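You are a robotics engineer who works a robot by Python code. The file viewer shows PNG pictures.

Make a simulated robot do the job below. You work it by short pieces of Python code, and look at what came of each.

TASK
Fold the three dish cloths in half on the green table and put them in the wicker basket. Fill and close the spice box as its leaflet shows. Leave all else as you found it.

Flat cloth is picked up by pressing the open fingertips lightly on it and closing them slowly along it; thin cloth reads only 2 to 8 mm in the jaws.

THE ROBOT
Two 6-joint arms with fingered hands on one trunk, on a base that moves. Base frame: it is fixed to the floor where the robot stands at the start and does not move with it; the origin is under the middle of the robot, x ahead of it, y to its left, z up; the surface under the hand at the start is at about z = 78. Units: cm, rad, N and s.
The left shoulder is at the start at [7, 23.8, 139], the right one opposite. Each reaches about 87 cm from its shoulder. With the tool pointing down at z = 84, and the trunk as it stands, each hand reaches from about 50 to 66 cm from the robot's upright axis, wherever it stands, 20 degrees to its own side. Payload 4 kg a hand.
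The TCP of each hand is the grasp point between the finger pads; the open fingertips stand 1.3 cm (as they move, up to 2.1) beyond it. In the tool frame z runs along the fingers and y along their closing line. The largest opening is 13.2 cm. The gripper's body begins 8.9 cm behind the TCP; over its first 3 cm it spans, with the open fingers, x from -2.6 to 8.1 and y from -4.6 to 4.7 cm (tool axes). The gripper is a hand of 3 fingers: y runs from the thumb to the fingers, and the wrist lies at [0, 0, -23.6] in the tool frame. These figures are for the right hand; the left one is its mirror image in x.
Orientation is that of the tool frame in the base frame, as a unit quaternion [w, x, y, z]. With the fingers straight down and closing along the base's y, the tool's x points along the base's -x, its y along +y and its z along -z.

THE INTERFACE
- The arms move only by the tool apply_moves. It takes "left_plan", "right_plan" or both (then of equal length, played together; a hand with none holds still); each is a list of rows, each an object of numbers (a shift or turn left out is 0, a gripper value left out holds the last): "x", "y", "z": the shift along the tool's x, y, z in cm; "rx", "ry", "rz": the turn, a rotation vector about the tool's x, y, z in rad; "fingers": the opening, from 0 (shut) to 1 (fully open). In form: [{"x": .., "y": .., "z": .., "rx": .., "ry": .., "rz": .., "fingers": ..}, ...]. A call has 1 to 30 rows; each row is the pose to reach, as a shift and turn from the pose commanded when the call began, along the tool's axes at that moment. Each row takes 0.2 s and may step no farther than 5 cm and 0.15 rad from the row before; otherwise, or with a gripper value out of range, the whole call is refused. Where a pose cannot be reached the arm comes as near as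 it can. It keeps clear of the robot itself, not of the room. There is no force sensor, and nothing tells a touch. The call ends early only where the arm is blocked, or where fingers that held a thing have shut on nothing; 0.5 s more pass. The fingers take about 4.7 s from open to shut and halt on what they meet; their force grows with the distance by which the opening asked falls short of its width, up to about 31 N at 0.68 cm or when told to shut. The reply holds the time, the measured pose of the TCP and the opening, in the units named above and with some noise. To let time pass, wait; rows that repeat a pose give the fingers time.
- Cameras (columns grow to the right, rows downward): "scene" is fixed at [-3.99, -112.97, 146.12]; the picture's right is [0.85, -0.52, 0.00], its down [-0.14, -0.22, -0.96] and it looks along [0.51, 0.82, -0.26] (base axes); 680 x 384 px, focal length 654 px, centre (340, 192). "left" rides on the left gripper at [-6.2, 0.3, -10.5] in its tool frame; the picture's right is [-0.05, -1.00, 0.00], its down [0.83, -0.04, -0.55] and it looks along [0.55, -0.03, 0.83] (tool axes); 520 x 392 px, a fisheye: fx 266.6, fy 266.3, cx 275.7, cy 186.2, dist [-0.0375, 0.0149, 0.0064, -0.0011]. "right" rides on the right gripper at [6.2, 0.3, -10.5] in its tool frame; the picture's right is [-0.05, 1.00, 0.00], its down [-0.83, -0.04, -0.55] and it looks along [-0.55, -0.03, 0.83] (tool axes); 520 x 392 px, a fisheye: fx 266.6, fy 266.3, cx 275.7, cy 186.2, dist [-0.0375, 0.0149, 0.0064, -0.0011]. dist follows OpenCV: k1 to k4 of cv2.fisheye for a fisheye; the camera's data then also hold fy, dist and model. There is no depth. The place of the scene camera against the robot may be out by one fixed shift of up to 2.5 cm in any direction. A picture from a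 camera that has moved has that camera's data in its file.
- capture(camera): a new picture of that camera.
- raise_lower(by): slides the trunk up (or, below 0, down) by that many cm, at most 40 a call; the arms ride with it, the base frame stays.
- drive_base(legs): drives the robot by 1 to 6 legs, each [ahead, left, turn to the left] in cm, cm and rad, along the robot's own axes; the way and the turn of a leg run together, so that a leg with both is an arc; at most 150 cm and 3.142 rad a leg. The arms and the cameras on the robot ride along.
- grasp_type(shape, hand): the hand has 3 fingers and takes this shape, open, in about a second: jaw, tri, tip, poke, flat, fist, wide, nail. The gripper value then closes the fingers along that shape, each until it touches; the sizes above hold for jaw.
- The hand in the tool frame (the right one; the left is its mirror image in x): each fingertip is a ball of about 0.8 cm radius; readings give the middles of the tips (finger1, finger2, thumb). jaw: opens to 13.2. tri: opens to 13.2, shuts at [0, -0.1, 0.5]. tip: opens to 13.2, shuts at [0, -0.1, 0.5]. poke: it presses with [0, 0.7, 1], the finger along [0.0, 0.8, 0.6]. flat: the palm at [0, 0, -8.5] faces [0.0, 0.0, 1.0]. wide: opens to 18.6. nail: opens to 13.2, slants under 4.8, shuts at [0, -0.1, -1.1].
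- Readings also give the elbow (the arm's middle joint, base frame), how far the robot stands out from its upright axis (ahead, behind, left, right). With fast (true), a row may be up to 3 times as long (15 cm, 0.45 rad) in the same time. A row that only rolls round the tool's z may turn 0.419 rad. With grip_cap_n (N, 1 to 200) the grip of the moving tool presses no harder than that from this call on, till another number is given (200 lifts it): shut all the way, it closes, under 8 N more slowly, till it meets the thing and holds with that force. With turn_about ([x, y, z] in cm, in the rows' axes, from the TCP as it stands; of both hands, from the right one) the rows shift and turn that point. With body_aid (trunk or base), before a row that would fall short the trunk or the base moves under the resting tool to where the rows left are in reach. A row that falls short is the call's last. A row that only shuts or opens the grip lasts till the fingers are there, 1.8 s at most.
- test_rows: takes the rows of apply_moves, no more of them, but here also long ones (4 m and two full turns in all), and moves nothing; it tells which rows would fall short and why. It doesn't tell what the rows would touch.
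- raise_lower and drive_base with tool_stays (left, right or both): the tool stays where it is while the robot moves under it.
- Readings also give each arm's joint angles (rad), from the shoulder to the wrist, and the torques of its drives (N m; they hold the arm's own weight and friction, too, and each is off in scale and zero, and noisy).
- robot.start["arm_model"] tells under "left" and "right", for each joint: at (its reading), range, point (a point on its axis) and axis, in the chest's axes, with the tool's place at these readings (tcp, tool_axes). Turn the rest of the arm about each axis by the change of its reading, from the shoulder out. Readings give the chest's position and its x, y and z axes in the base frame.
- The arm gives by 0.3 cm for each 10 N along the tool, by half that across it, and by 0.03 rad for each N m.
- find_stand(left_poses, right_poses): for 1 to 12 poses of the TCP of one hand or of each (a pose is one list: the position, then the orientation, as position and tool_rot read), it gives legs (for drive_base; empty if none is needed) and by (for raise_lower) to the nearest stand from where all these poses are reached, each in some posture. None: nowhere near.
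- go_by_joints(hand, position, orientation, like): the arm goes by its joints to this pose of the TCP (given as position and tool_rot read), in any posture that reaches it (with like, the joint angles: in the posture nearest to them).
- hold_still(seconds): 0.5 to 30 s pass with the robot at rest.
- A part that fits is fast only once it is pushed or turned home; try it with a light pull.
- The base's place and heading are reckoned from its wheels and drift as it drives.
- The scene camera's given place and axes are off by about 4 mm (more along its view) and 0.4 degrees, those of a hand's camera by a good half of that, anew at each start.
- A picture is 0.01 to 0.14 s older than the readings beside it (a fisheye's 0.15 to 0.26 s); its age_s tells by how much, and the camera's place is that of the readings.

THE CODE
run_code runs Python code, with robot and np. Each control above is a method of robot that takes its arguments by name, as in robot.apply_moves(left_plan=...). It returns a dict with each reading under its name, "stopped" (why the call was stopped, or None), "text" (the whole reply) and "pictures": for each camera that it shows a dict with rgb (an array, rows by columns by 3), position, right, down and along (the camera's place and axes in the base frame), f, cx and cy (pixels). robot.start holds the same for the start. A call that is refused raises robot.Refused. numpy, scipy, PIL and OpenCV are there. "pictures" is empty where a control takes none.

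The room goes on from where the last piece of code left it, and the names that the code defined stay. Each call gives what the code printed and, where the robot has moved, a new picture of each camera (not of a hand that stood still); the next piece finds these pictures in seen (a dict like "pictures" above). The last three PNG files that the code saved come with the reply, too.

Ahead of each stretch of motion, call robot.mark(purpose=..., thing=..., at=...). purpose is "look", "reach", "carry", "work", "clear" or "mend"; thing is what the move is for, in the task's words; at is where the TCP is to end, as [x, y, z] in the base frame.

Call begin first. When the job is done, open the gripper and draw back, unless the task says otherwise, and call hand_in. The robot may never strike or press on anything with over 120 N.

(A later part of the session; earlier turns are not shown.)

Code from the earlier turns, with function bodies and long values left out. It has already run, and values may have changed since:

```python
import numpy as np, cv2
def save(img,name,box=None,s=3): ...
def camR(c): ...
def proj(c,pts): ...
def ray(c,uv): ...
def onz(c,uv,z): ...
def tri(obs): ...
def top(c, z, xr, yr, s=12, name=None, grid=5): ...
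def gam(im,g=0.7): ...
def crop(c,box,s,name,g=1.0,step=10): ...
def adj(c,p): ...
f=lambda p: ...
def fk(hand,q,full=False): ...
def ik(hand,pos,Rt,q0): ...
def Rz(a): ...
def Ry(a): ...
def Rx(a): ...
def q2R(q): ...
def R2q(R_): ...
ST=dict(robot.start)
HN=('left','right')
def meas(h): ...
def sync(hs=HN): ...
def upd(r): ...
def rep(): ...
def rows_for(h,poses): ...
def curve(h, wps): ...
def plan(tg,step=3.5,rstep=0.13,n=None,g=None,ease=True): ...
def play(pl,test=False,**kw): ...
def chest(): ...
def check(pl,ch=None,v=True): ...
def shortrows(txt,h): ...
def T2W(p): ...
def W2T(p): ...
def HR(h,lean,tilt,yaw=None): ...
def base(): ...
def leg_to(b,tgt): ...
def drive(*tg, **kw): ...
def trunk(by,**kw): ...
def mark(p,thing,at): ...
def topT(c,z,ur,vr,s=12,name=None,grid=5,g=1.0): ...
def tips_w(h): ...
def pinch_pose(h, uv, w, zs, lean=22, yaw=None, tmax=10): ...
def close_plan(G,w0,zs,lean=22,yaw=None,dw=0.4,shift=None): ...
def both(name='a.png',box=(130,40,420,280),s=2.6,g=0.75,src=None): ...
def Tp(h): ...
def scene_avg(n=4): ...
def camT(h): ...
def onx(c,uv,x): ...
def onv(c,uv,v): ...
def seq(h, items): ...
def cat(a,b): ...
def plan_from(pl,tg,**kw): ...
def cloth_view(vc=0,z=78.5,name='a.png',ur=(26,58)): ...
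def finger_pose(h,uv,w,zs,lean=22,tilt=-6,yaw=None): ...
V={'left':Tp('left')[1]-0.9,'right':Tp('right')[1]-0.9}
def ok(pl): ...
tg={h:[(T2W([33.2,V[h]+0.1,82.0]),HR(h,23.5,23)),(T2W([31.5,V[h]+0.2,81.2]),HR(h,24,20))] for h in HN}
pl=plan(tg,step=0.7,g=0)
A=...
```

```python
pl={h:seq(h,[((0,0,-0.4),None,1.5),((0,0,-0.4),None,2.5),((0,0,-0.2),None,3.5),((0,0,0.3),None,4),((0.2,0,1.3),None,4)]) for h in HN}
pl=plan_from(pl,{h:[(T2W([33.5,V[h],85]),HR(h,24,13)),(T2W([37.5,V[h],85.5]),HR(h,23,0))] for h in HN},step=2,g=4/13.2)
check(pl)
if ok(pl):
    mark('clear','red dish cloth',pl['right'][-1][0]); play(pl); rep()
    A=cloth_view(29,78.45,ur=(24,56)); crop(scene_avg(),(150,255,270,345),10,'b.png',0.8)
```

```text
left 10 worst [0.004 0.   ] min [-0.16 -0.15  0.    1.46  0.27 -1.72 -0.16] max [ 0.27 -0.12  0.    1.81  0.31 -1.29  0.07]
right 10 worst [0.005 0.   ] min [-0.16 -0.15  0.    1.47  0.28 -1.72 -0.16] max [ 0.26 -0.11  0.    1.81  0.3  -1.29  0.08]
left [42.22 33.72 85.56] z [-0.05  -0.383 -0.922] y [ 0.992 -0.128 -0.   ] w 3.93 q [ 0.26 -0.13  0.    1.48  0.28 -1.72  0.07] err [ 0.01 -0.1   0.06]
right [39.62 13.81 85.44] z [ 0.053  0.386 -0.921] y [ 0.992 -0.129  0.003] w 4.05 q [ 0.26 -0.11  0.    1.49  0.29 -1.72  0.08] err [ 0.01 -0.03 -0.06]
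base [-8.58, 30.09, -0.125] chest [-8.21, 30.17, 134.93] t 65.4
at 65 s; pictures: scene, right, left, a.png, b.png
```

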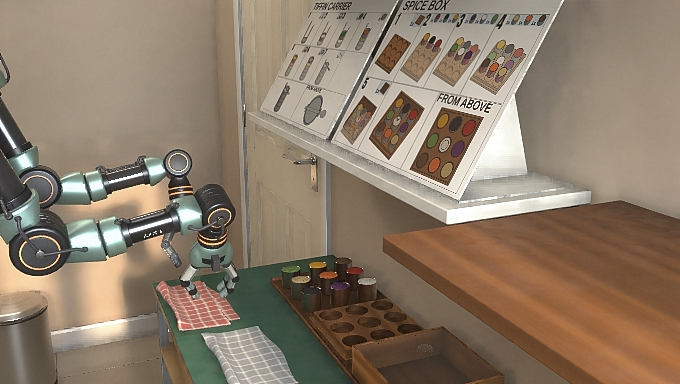

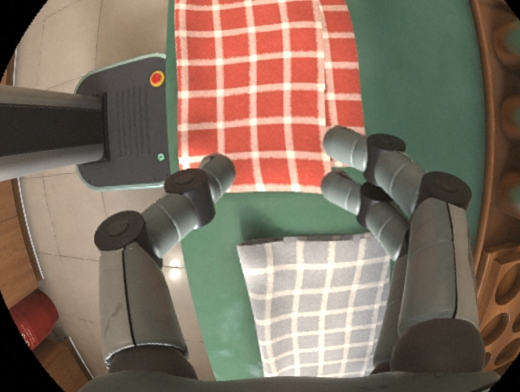

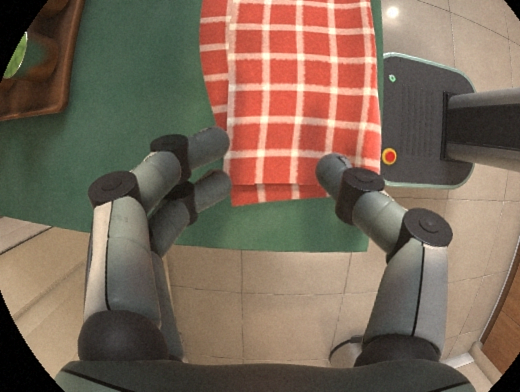

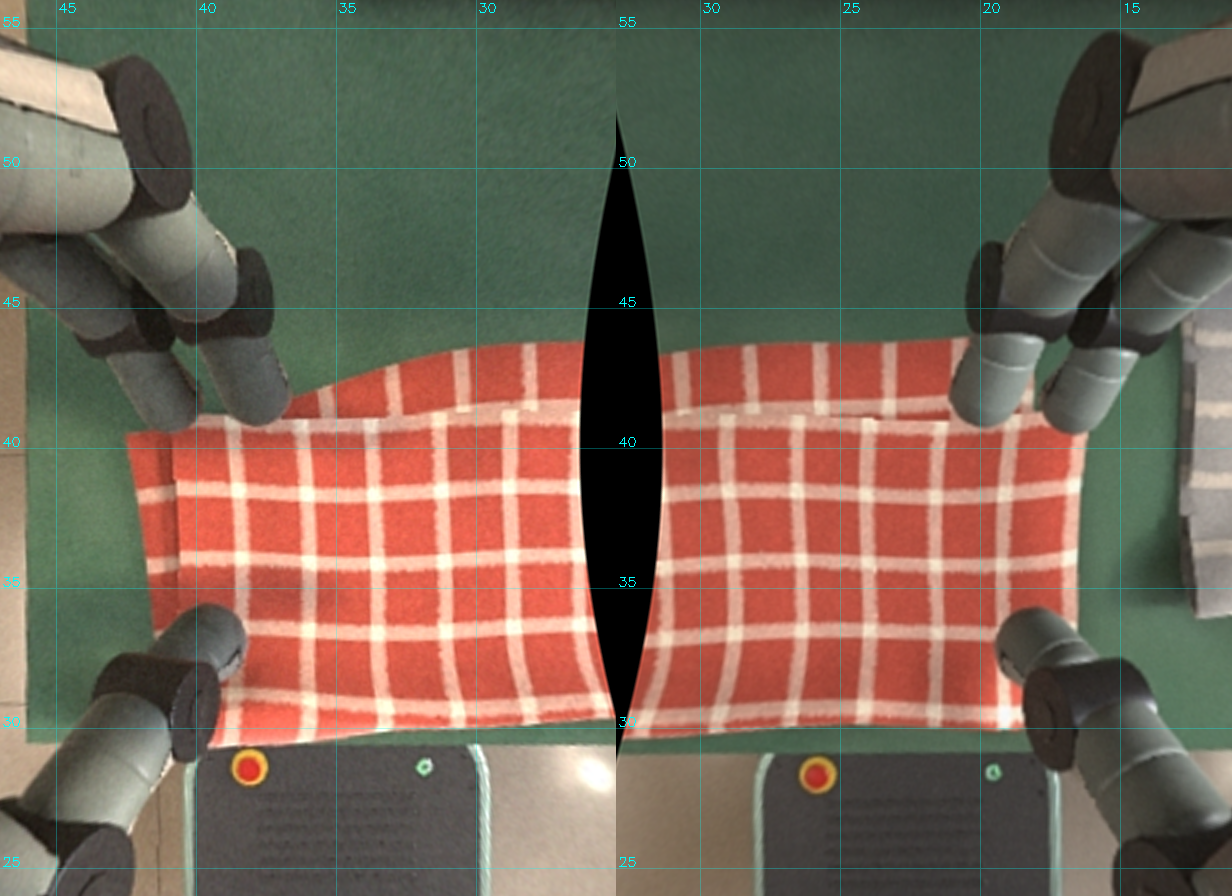

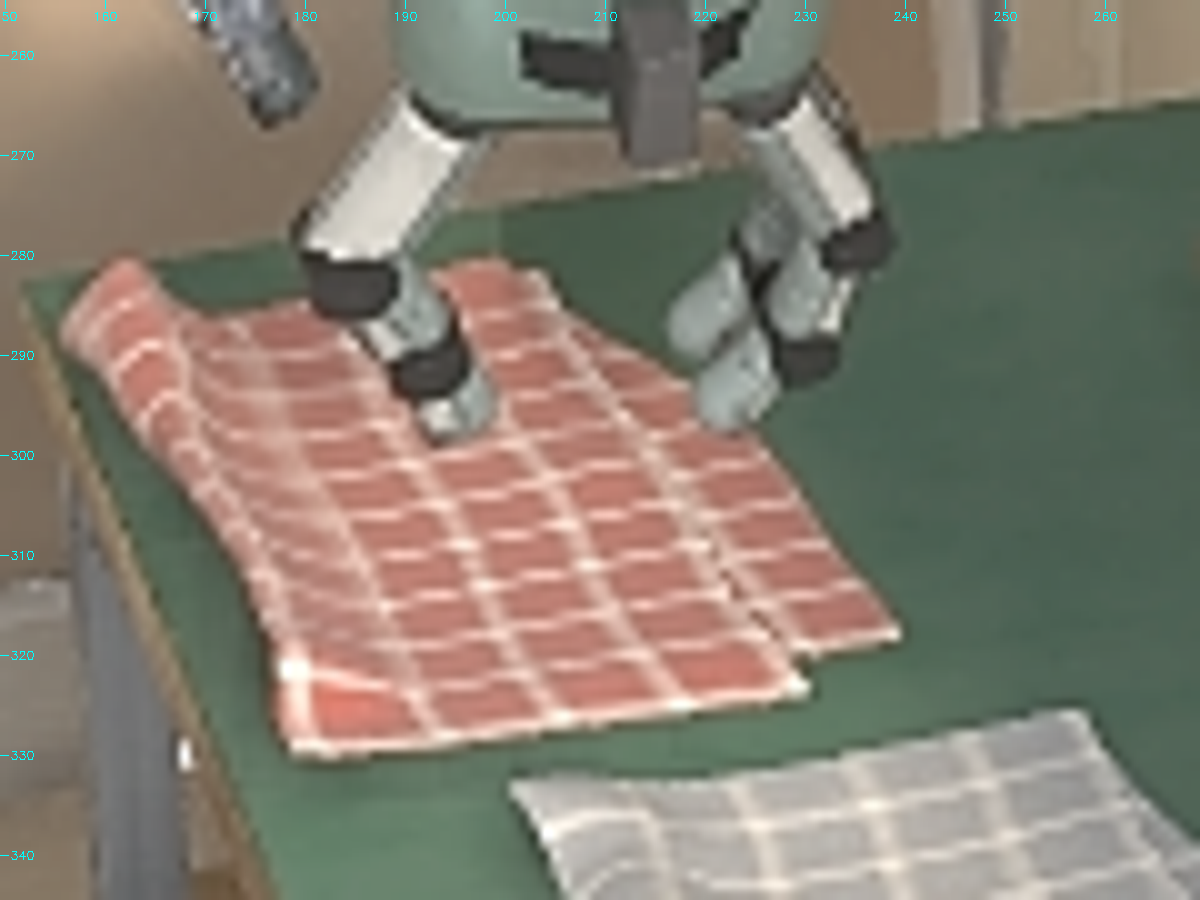

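```python
def drag_plan(F,Dg,zs=78.33,lean=23,yaw=None,up=None):
    ln=lambda h: lean if np.isscalar(lean) else lean[h]
    pl=plan({h:[finger_pose(h,F[h],4,zs+2,ln(h),yaw=yaw),finger_pose(h,F[h],4,zs,ln(h),yaw=yaw)] for h in F},step=1.5)
    pl={h:pl[h]+[pl[h][-1]] for h in pl}
    pl=plan_from(pl,{h:[finger_pose(h,np.add(F[h],Dg[h]),4,zs,ln(h),yaw=yaw)] for h in F},step=0.6)
    pl={h:pl[h]+[pl[h][-1]] for h in pl}
    if up: pl=plan_from(pl,{h:[(pl[h][-1][0]+[0,0,2],pl[h][-1][1]),up[h]] for h in F},step=2)
    return pl
pl=drag_plan({'right':(39.2,19.7)},{'right':(2.8,1.0)},up={'right':(T2W([37.5,18.8,85.5]),HR('right',23,0))})
check(pl)
if ok(pl):
    mark('work','red dish cloth',pl['right'][-1][0]); play(pl); rep()
    A=cloth_view(29,78.45,ur=(24,56)); crop(scene_avg(),(150,255,270,345),10,'b.png',0.8)
```

```text
right 19 worst [0.006 0.   ] min [ 0.26 -0.15  0.    1.08  0.27 -1.72  0.08] max [ 0.42 -0.11  0.    1.48  0.3  -1.57  0.1 ]
left [42.23 33.72 85.54] z [-0.05  -0.383 -0.922] y [ 0.992 -0.128 -0.   ] w 3.93 q [ 0.26 -0.13  0.    1.48  0.28 -1.72  0.07] err [ 0.02 -0.1   0.04]
right [39.63 13.78 85.47] z [ 0.053  0.386 -0.921] y [ 0.992 -0.129  0.003] w 4.05 q [ 0.25 -0.11  0.    1.49  0.29 -1.72  0.08] err [ 0.02 -0.03 -0.03]
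base [-8.58, 30.09, -0.125] chest [-8.2, 30.17, 134.93] t 69.6
at 70 s; pictures: scene, a.png, b.png
```

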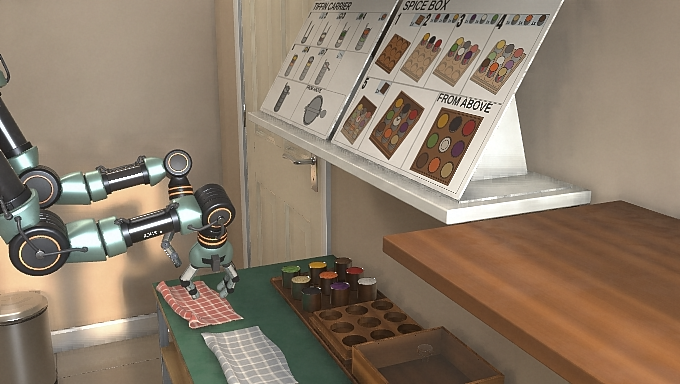

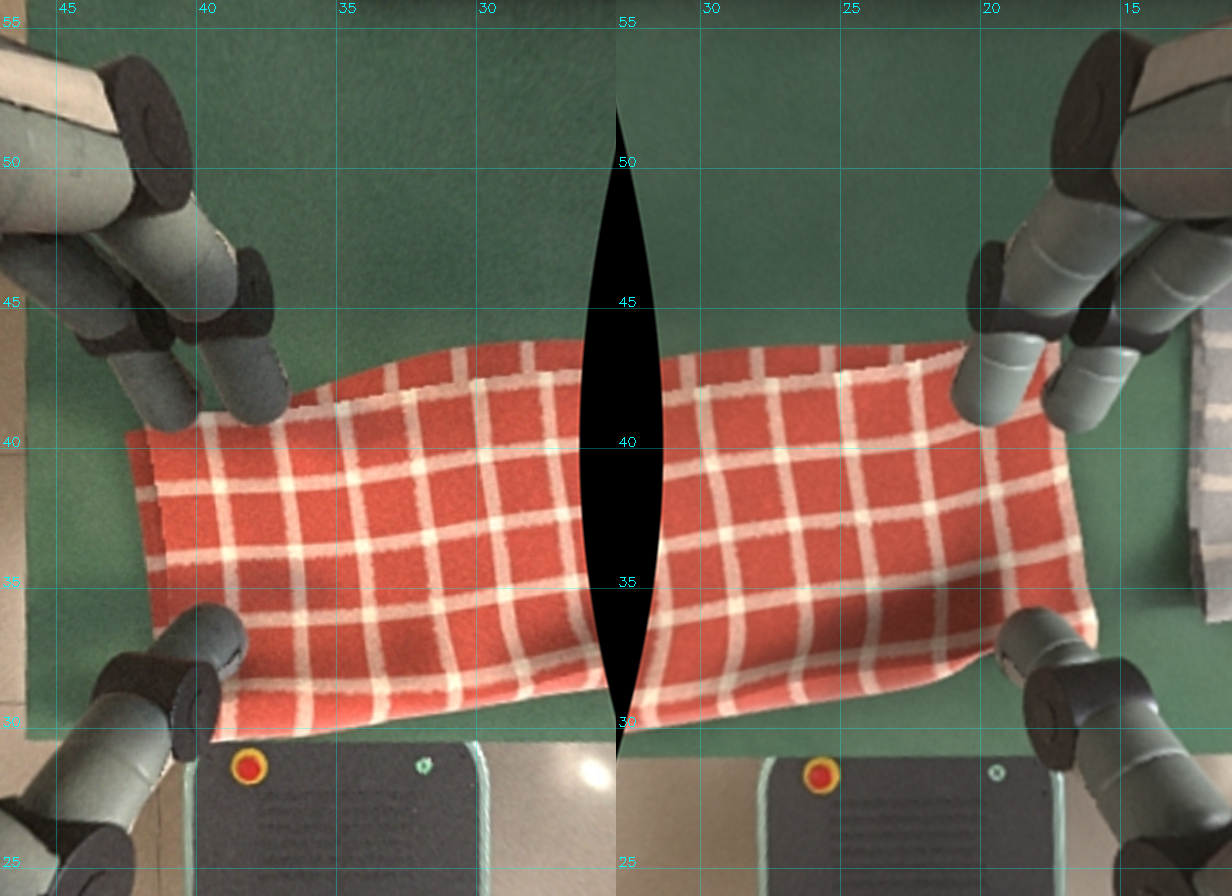

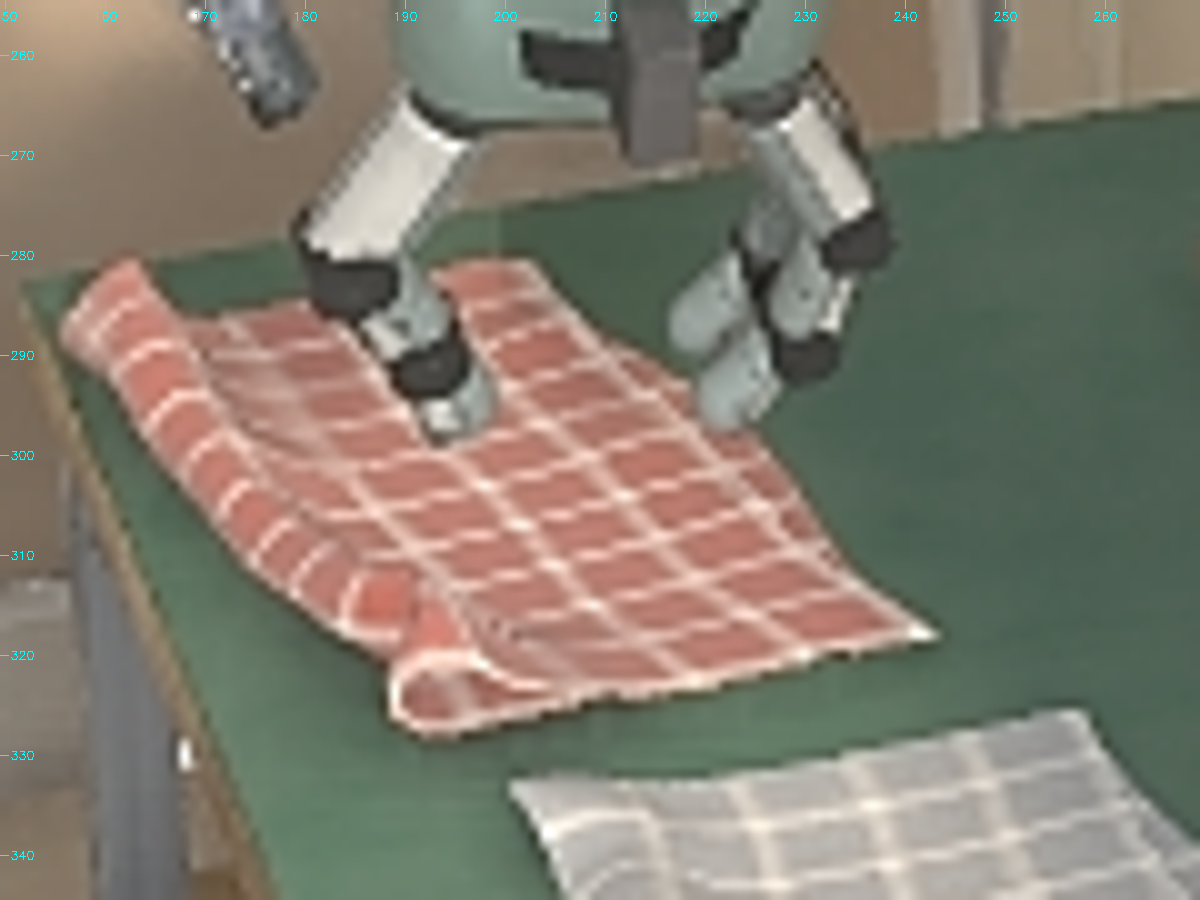

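```python
topT(A['left'],0,(-60,130),(20,190),5,'a.png',10,0.7)
topT(A['left'],78.2,(40,100),(10,70),14,'b.png',5,0.7)
c=scene_avg(); crop(c,(360,160,680,330),4.2,'c.png',0.9,20);
```

```text
at 70 s; pictures: a.png, b.png, c.png
```

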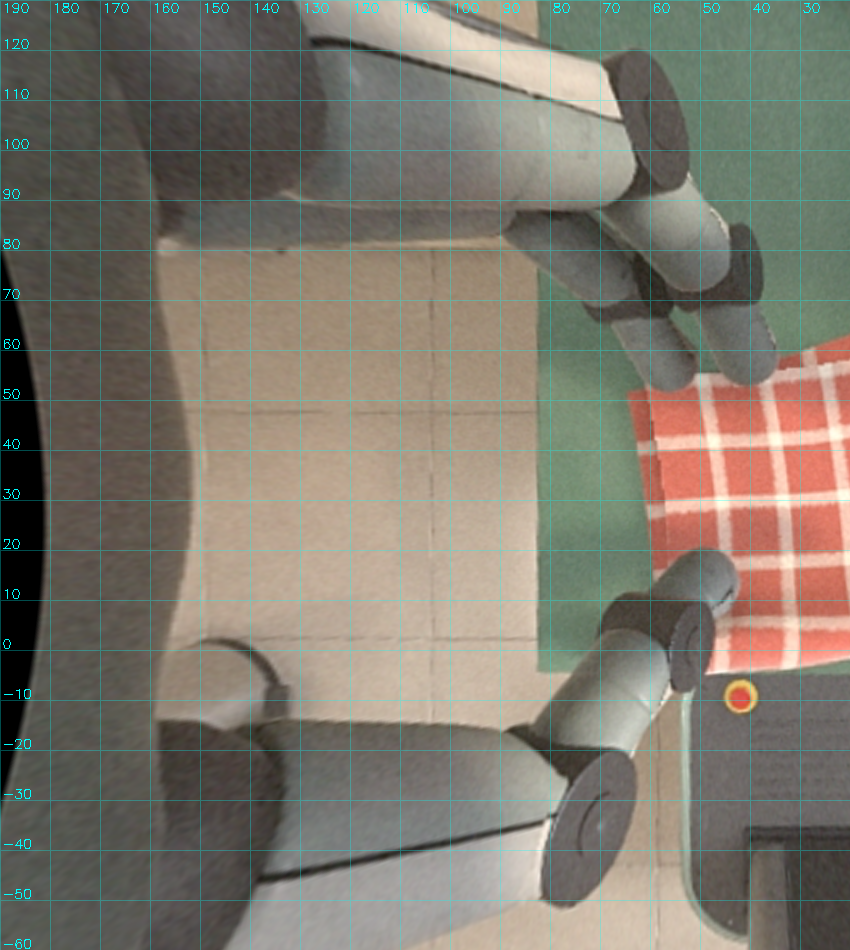

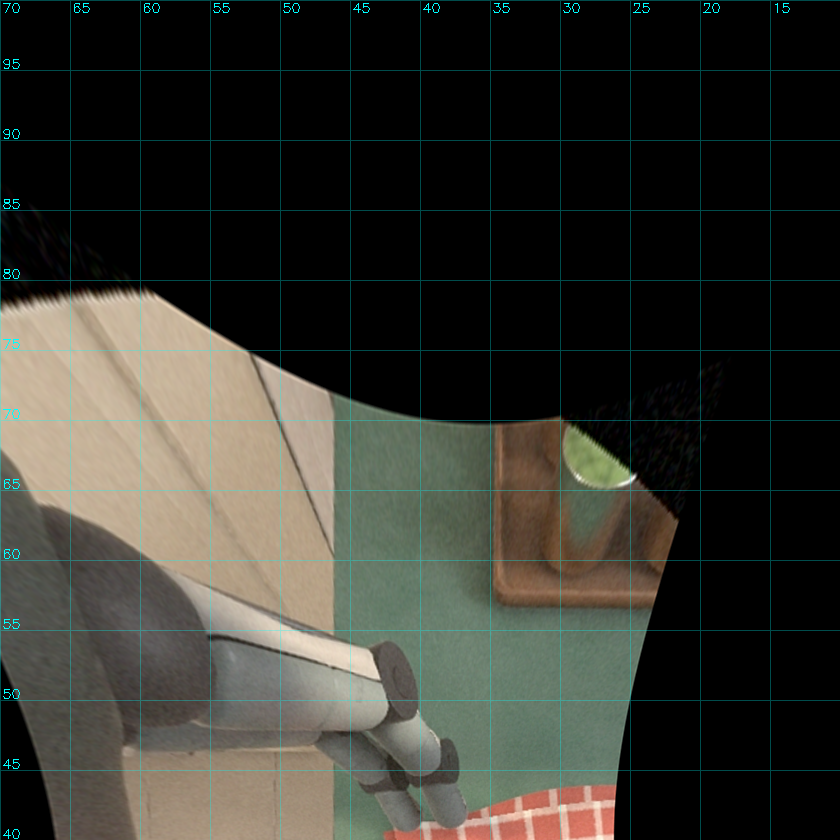

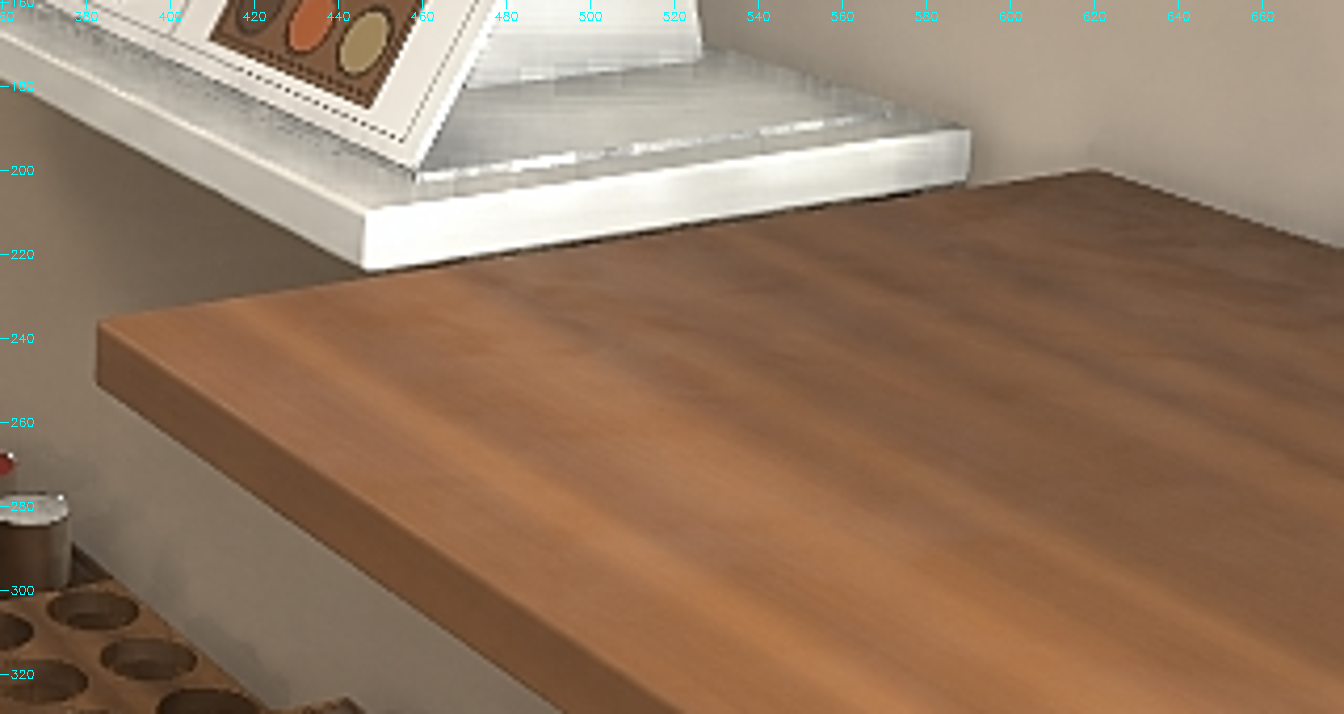

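```python
def onu(c,uv,u):
    d=W2T(ray(c,uv)); p=W2T(c['position']); t=(u-p[0])/d[...,0]; return p+d*t[...,None]
for uw in (79.5,82):
    a=onu(c,[620.5,199.5],uw); b=onu(c,[590.5,190.3],uw); b2=onu(c,[590,203],uw)
    a1=W2T(onz(c,[382.8,236.5],a[2])); a2=onu(c,[382.5,251],a1[0]); b1=W2T(onz(c,[446.5,209],b[2])); b3=W2T(onz(c,[248,112],b[2]))
    print(uw,'wood',a.round(1),a1.round(1),a2.round(1),'white',b.round(1),b2.round(1),b1.round(1),b3.round(1))
BOX={'wood':([43,-170,116],[82,-49.5,120.5]),'white':([55.5,-45.5,116],[82,47,160])}
def dbox(p,b):
    lo,hi=np.array(b[0]),np.array(b[1]); d=np.maximum(np.maximum(lo-p,p-hi),0); return np.linalg.norm(d,axis=-1)
def spheres(h,q,ch=None):
    c_,C=ch or chest()
    pos,Rt,pts,axs=fk(h,q,True); out=[]
    el,wr=pts[3],pts[5]
    for t in np.linspace(0,1,7): out.append((el+(wr-el)*t,5.6-1.4*t))
    for s in(-1,1): out.append((wr+axs[5]*2.5*s,4.3))
    for z,r in((-18,4),(-13,4.6)): out.append((pos+Rt[:,2]*z,r))
    sx=1 if h=='right' else -1
    out.append((pos+Rt@np.array([6.8*sx,0.3,-11.3]),2.2))
    return np.array([W2T(c_+C@p) for p,_ in out]),np.array([r for _,r in out])
def clear(pl,ch=None,v=True):
    qs=check(pl,ch,v); res={}
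    for h in pl:
        for k,b in BOX.items():
            res[h,k]=round(float(min((dbox(p,b)-r).min() for p,r in (spheres(h,q,ch) for q in qs[h]))),1)
    if v: print({k:v_ for k,v_ in res.items() if v_<12})
    return min(res.values())
```

```text
79.5 wood [ 79.5 -51.  120.1] [ 43.2 -51.2 120.1] [ 43.2 -51.2 118.4] white [ 79.5 -45.6 120. ] [ 79.5 -45.7 118.2] [ 55.8 -44.9 120. ] [ 55.2  43.4 120. ]
82 wood [ 82.  -48.8 119.2] [ 44.4 -49.  119.2] [ 44.4 -49.  117.4] white [ 82.  -43.1 119.1] [ 82.  -43.3 117.2] [ 57.4 -42.5 119.1] [ 56.8  49.  119.1]
at 70 s; pictures: none, as the robot has not moved
```

```python
mark('reach','yellow dish cloth',T2W([37.5,-39,85.5]))
drive((-12.6,-28.6,0)); rep()
A=cloth_view(-29,78.35,ur=(26,58))
```

```text
base T [-12.67 -27.  ] 0.12
left [ 34.67 -21.7   85.54] z [-0.05  -0.383 -0.922] y [ 0.991 -0.131  0.   ] w 3.93 q [ 0.26 -0.13  0.    1.48  0.28 -1.72  0.07] err [0. 0. 0.]
right [ 32.13 -41.64  85.5 ] z [ 0.055  0.389 -0.92 ] y [ 0.991 -0.132  0.003] w 4.05 q [ 0.26 -0.11  0.    1.49  0.3  -1.72  0.08] err [0. 0. 0.]
base [-16.04, -25.14, -0.127] chest [-15.73, -25.17, 134.93] t 73.2
at 73 s; pictures: scene, right, left, a.png
```

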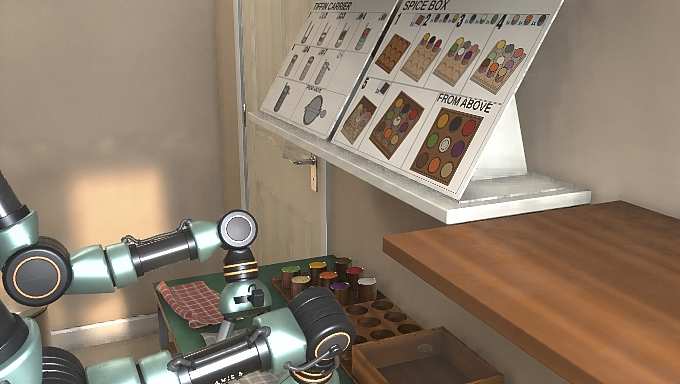

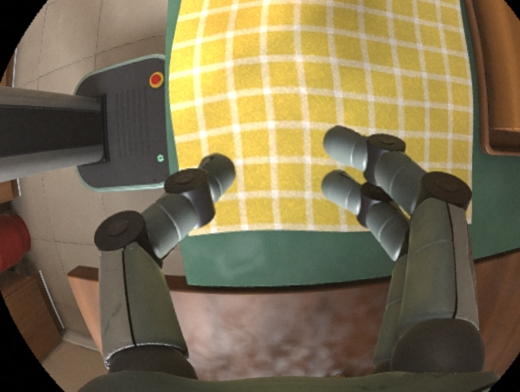

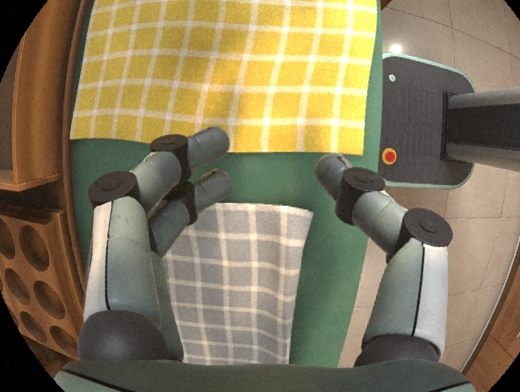

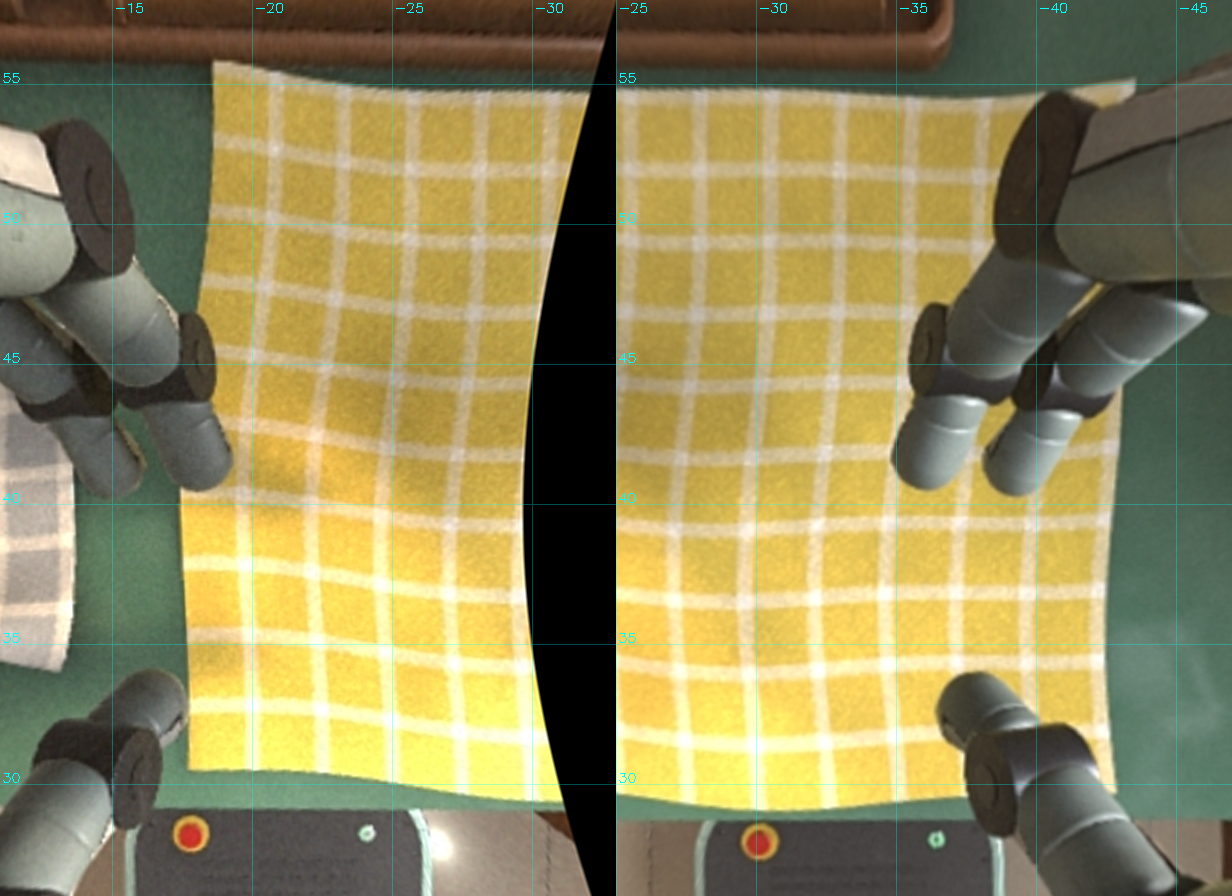

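```python
G={'left':(43.8,-20.3),'right':(43.0,-40.2)}; LN={'left':23,'right':21}
tg={h:[(pinch_pose(h,G[h],5.7,81,LN[h])),pinch_pose(h,G[h],5.7,77.95,LN[h])] for h in HN}
pl=plan(tg,step=1.8,g=5.7/13.2); pl={h:pl[h]+[pl[h][-1]] for h in HN}
clear(pl)
if ok(pl):
    mark('reach','yellow dish cloth',pl['right'][-1][0]); play(pl); rep()
    for h in HN: print(W2T(tips_w(h)).round(2).tolist())
    pl=close_plan(G,5.7,77.97,LN)
    mark('work','yellow dish cloth',pl['right'][-1][0]); play(pl); rep()
    for h in HN: print(W2T(tips_w(h)).round(2).tolist(),ST[h+'_fingertips'])
    A=cloth_view(-30,78.35,ur=(27,59))
```

```text
left 10 worst [0. 0.] min [ 0.3  -0.16  0.    0.96  0.25 -1.7  -0.  ] max [ 0.47 -0.14  0.    1.42  0.27 -1.35  0.07]
right 10 worst [0. 0.] min [ 0.29 -0.1   0.    1.07  0.31 -1.7  -0.04] max [ 0.42 -0.04  0.    1.44  0.34 -1.42  0.07]
{('right', 'wood'): 5.3}
left [ 40.87 -25.57  79.79] z [ 0.016 -0.398 -0.917] y [ 0.989 -0.128  0.073] w 5.68 q [ 0.47 -0.15  0.    0.98  0.27 -1.36  0.  ] err [0.01 0.03 0.38]
right [ 37.44 -45.51  79.77] z [ 0.112  0.347 -0.931] y [ 0.989 -0.126  0.072] w 5.75 q [ 0.42 -0.04  0.    1.09  0.34 -1.44 -0.03] err [-0.02  0.06  0.37]
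base [-16.04, -25.15, -0.127] chest [-15.95, -25.08, 134.97] t 75.4
[[47.37, -21.4, 80.05], [47.61, -19.12, 79.1], [40.08, -20.25, 79.13]]
[[46.65, -39.0, 79.96], [46.69, -41.21, 79.15], [39.2, -40.29, 79.1]]
left [ 40.92 -25.59  79.87] z [ 0.114 -0.408 -0.906] y [ 0.976 -0.124  0.178] w 0.0 q [ 0.37 -0.16  0.    1.12  0.25 -1.31 -0.04] err [0.1  0.   0.09]
right [ 37.49 -45.52  79.83] z [ 0.209  0.336 -0.919] y [ 0.976 -0.125  0.176] w 0.0 q [ 0.33 -0.04  0.    1.22  0.34 -1.37 -0.06] err [0.07 0.04 0.08]
base [-16.03, -25.15, -0.127] chest [-15.69, -25.13, 134.93] t 79.4
[[43.57, -21.36, 80.0], [44.04, -19.18, 78.98], [44.08, -20.15, 79.89]] [[-1.22, -0.28, 0.32], [1.2, 0.01, 0.47], [-0.03, 0.21, 0.03]]
[[43.03, -39.09, 79.86], [43.4, -41.32, 79.08], [43.2, -40.24, 79.69]] [[1.15, 0.0, 0.41], [-1.23, 0.22, 0.39], [0.01, 0.13, 0.18]]
at 79 s; pictures: scene, right, left, a.png
```

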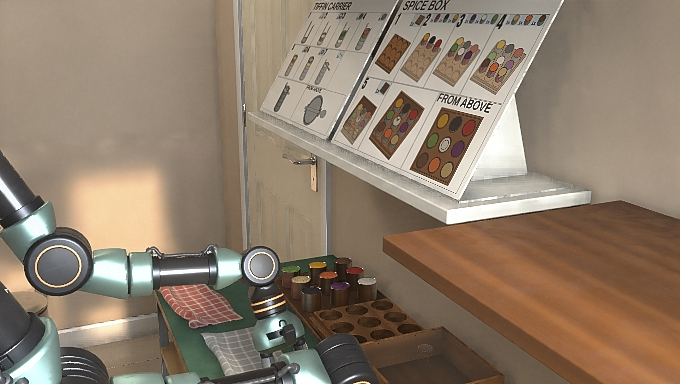

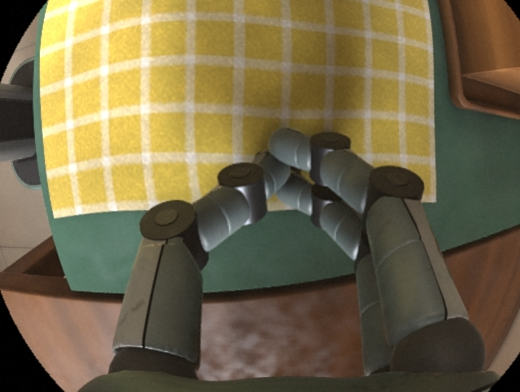

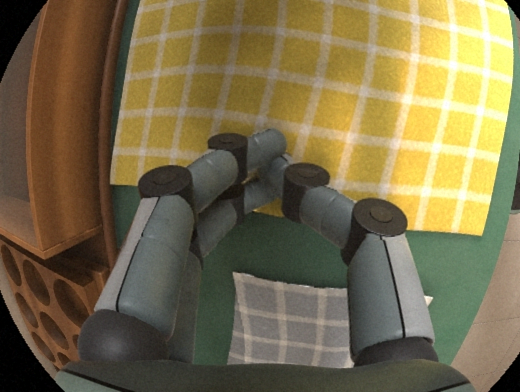

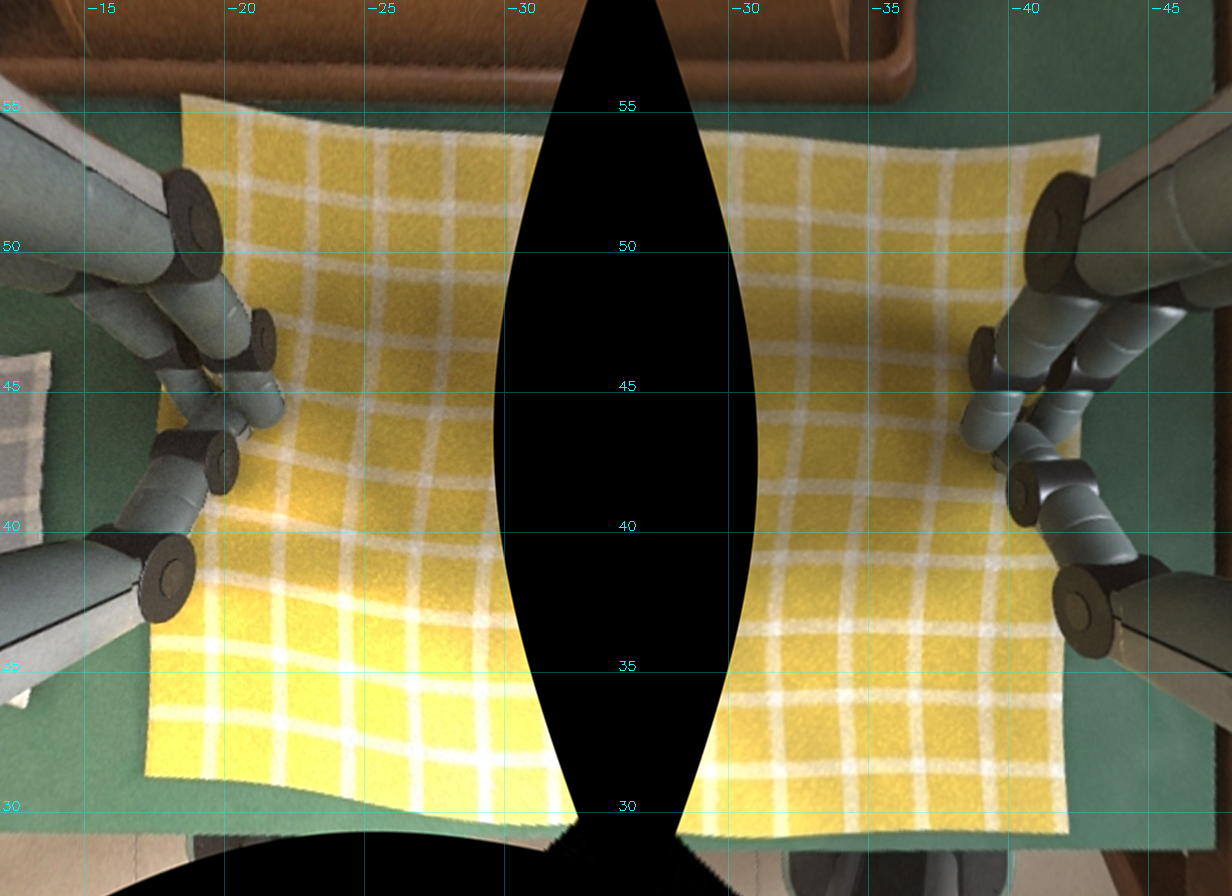

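```python
G={'left':(44.3,-20.2),'right':(42.6,-39.8)}
pl={h:seq(h,[((0,0,0.8),None,0),((0,0,1.3),None,1.5),((0,0,1.5),None,3)]) for h in HN}
for h in HN:
    pl[h]+=[(*pinch_pose(h,G[h],8,80,LN[h]),8/13.2)]*9+[(*pinch_pose(h,G[h],8,z,LN[h]),8/13.2) for z in (79.3,78.6,78.15,78.15)]
mark('mend','yellow dish cloth',pl['right'][-1][0]); play(pl); rep()
for h in HN: print(W2T(tips_w(h)).round(2).tolist(),ST[h+'_fingertips'])
def close_part(G,ws,zs,lean,yaw=None,shift=None,w0=None):
    pl={}
    for h in G:
        pl[h]=[]
        for w in ws:
            uv=np.array(G[h],float)
            if shift is not None: uv=uv+np.array(shift)*(w0-w)/2
            pl[h].append((*pinch_pose(h,uv,w+0.15,zs,lean if np.isscalar(lean) else lean[h],yaw),w/13.2))
    return pl
ws=np.repeat(np.arange(8-0.35,5.3,-0.35),2)
play(close_part(G,ws,78.15,LN)); rep()
for h in HN: print(W2T(tips_w(h)).round(2).tolist(),ST[h+'_fingertips'])
A=cloth_view(-30,78.35,ur=(27,59))
```

```text
left [ 41.41 -25.55  79.75] z [ 0.002 -0.393 -0.919] y [ 0.99  -0.127  0.056] w 7.75 q [ 0.5  -0.15  0.    0.94  0.27 -1.36  0.01] err [0.03 0.01 0.14]
right [ 37.12 -45.05  79.75] z [ 0.094  0.35  -0.932] y [ 0.991 -0.126  0.053] w 7.89 q [ 0.41 -0.04  0.    1.1   0.33 -1.46 -0.02] err [-0.    0.07  0.15]
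base [-16.04, -25.15, -0.127] chest [-15.74, -25.12, 134.95] t 82.8
[[49.19, -21.34, 80.04], [49.03, -18.97, 79.1], [39.46, -20.15, 79.09]] [[-1.24, 4.84, 0.51], [1.3, 4.63, 0.44], [0.02, -4.93, 0.41]]
[[47.34, -38.57, 79.99], [47.45, -40.81, 79.16], [37.73, -39.78, 79.09]] [[1.22, 4.74, 0.48], [-1.17, 4.8, 0.46], [-0.03, -4.91, 0.42]]
STOPPED: stopped in row 12 (right hand): the held thing left the tool; the commanded pose is now the measured one
time_s: 85.8
left_position: [41.49, -25.55, 79.82]
left_tool_rot: [0.157, 0.739, 0.642, -0.13]
left_grip_width: 5.93
left_shape: jaw
left_fingertips: [[-1.2, 3.68, 0.54], [1.21, 3.77, 0.51], [0.02, -3.87, 0.41]]
left_joint angles: [0.492, -0.145, 0.0, 0.953, 0.279, -1.365, 0.002]
left_joint torques: [10.19, -2.32, 0.48, 5.21, 0.09, -0.3, 0.02]
left_elbow: [10.8, -9.2, 108.4]
right_position: [37.17, -45.11, 79.76]
right_tool_rot: [-0.097, 0.734, 0.654, 0.156]
right_grip_width: 6.26
right_shape: jaw
right_fingertips: [[1.26, 3.68, 0.47], [-1.16, 4.13, 0.61], [0.04, -3.98, 0.42]]
right_joint angles: [0.403, -0.045, 0.0, 1.114, 0.323, -1.452, -0.023]
right_joint torques: [12.37, -1.33, -0.47, 5.7, 0.38, -0.24, -0.07]
right_elbow: [3.3, -50.0, 106.7]
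left joints allow a turn about the tool's z of: [2.967, -2.967]
right joints allow a turn about the tool's z of: [2.967, -2.967]
trunk travel left (down, up): [-79.5, 14.5]
robot x, y, heading: [-16.03, -25.15, -0.127]
stands out: [64.0, 26.0, 30.0, 30.0]
chest position: [-15.66, -25.14, 134.93]
chest axes: [[0.992, -0.126, -0.0029], [0.126, 0.992, 0.0002], [0.0029, -0.0006, 1.0]]
stopped in row 12 (right hand): the held thing left the tool; the commanded pose is now the measured one
left [ 41.49 -25.55  79.82] z [ 0.009 -0.399 -0.917] y [ 0.99  -0.126  0.065] w 5.93 q [ 0.49 -0.14  0.    0.95  0.28 -1.36  0.  ] err [0. 0. 0.]
right [ 37.17 -45.11  79.76] z [ 0.102  0.346 -0.933] y [ 0.99  -0.126  0.062] w 6.26 q [ 0.4  -0.04  0.    1.11  0.32 -1.45 -0.02] err [0. 0. 0.]
base [-16.03, -25.15, -0.127] chest [-15.66, -25.14, 134.93] t 85.8
[[48.11, -21.3, 80.04], [48.26, -19.07, 79.12], [40.6, -20.15, 79.18]] [[-1.2, 3.68, 0.54], [1.21, 3.77, 0.51], [0.02, -3.87, 0.41]]
[[46.34, -38.59, 80.0], [46.86, -40.8, 79.03], [38.72, -39.77, 79.14]] [[1.26, 3.68, 0.47], [-1.16, 4.13, 0.61], [0.04, -3.98, 0.42]]
at 86 s; pictures: scene, right, left, a.png
```

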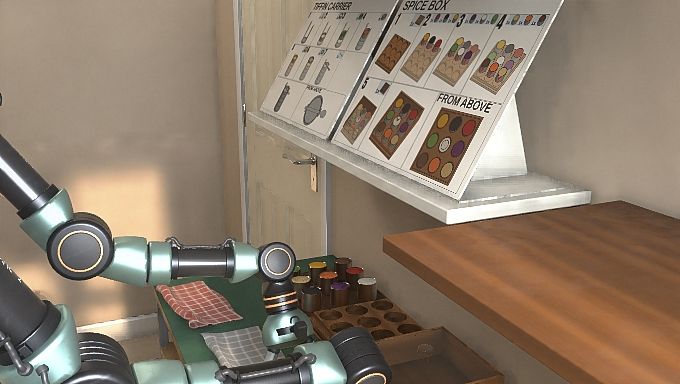

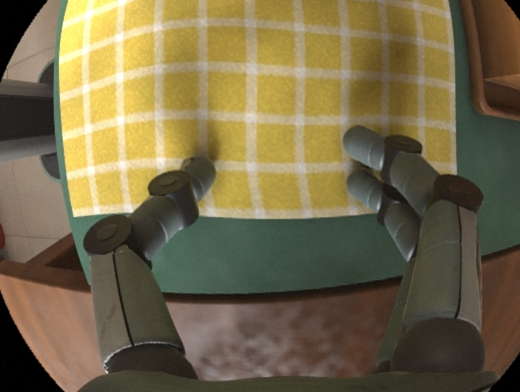

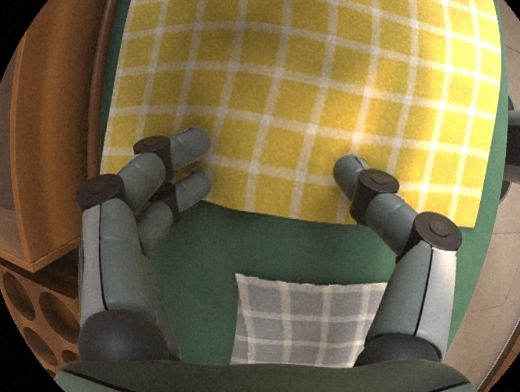

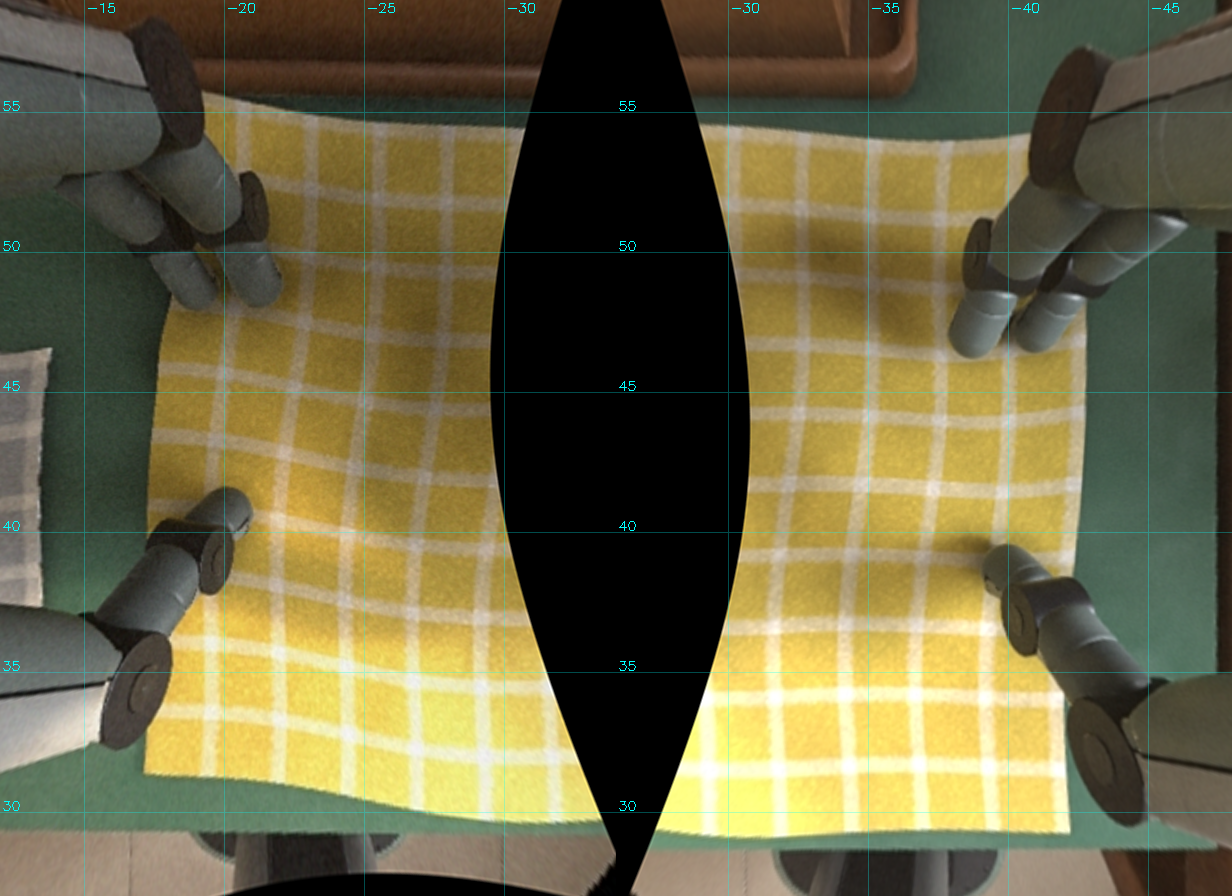

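```python
G={'left':(44.4,-20.2),'right':(42.7,-39.8)}
pl={h:[(*pinch_pose(h,np.add(G[h],(0,d)),6.0,78.15,LN[h]),None) for d in (0,0.4,0.8,1.2,1.6,2.0,2.0)] for h in HN}
mark('mend','yellow dish cloth',pl['right'][-1][0]); play(pl); rep()
for h in HN: print(W2T(tips_w(h)).round(2).tolist(),ST[h+'_fingertips'],ST[h+'_joint torques'])
A=cloth_view(-30,78.35,ur=(27,59))
```

```text
left [ 41.63 -23.84  79.84] z [ 0.016 -0.399 -0.917] y [ 0.99  -0.122  0.07 ] w 5.8 q [ 0.48 -0.11  0.    0.97  0.31 -1.37 -0.01] err [-0.1  -0.25  0.23]
right [ 37.45 -43.35  79.81] z [ 0.103  0.345 -0.933] y [ 0.99  -0.126  0.063] w 5.84 q [ 0.41 -0.08  0.    1.1   0.29 -1.44 -0.01] err [-0.03 -0.2   0.21]
base [-16.04, -25.15, -0.127] chest [-15.86, -25.21, 134.94] t 87.8
[[48.03, -19.57, 80.08], [48.08, -17.37, 79.18], [40.64, -18.43, 79.14]] [[-1.2, 3.68, 0.54], [1.18, 3.68, 0.5], [0.06, -3.75, 0.45]] [9.36, 0.58, 0.24, 4.61, -0.94, 0.29, -0.23]
[[46.39, -36.81, 80.05], [46.59, -39.11, 79.16], [38.9, -38.15, 79.16]] [[1.26, 3.68, 0.47], [-1.21, 3.82, 0.49], [-0.12, -3.85, 0.39]] [11.15, -2.59, -0.52, 5.19, 0.69, 0.21, -0.01]
at 88 s; pictures: scene, right, left, a.png
```

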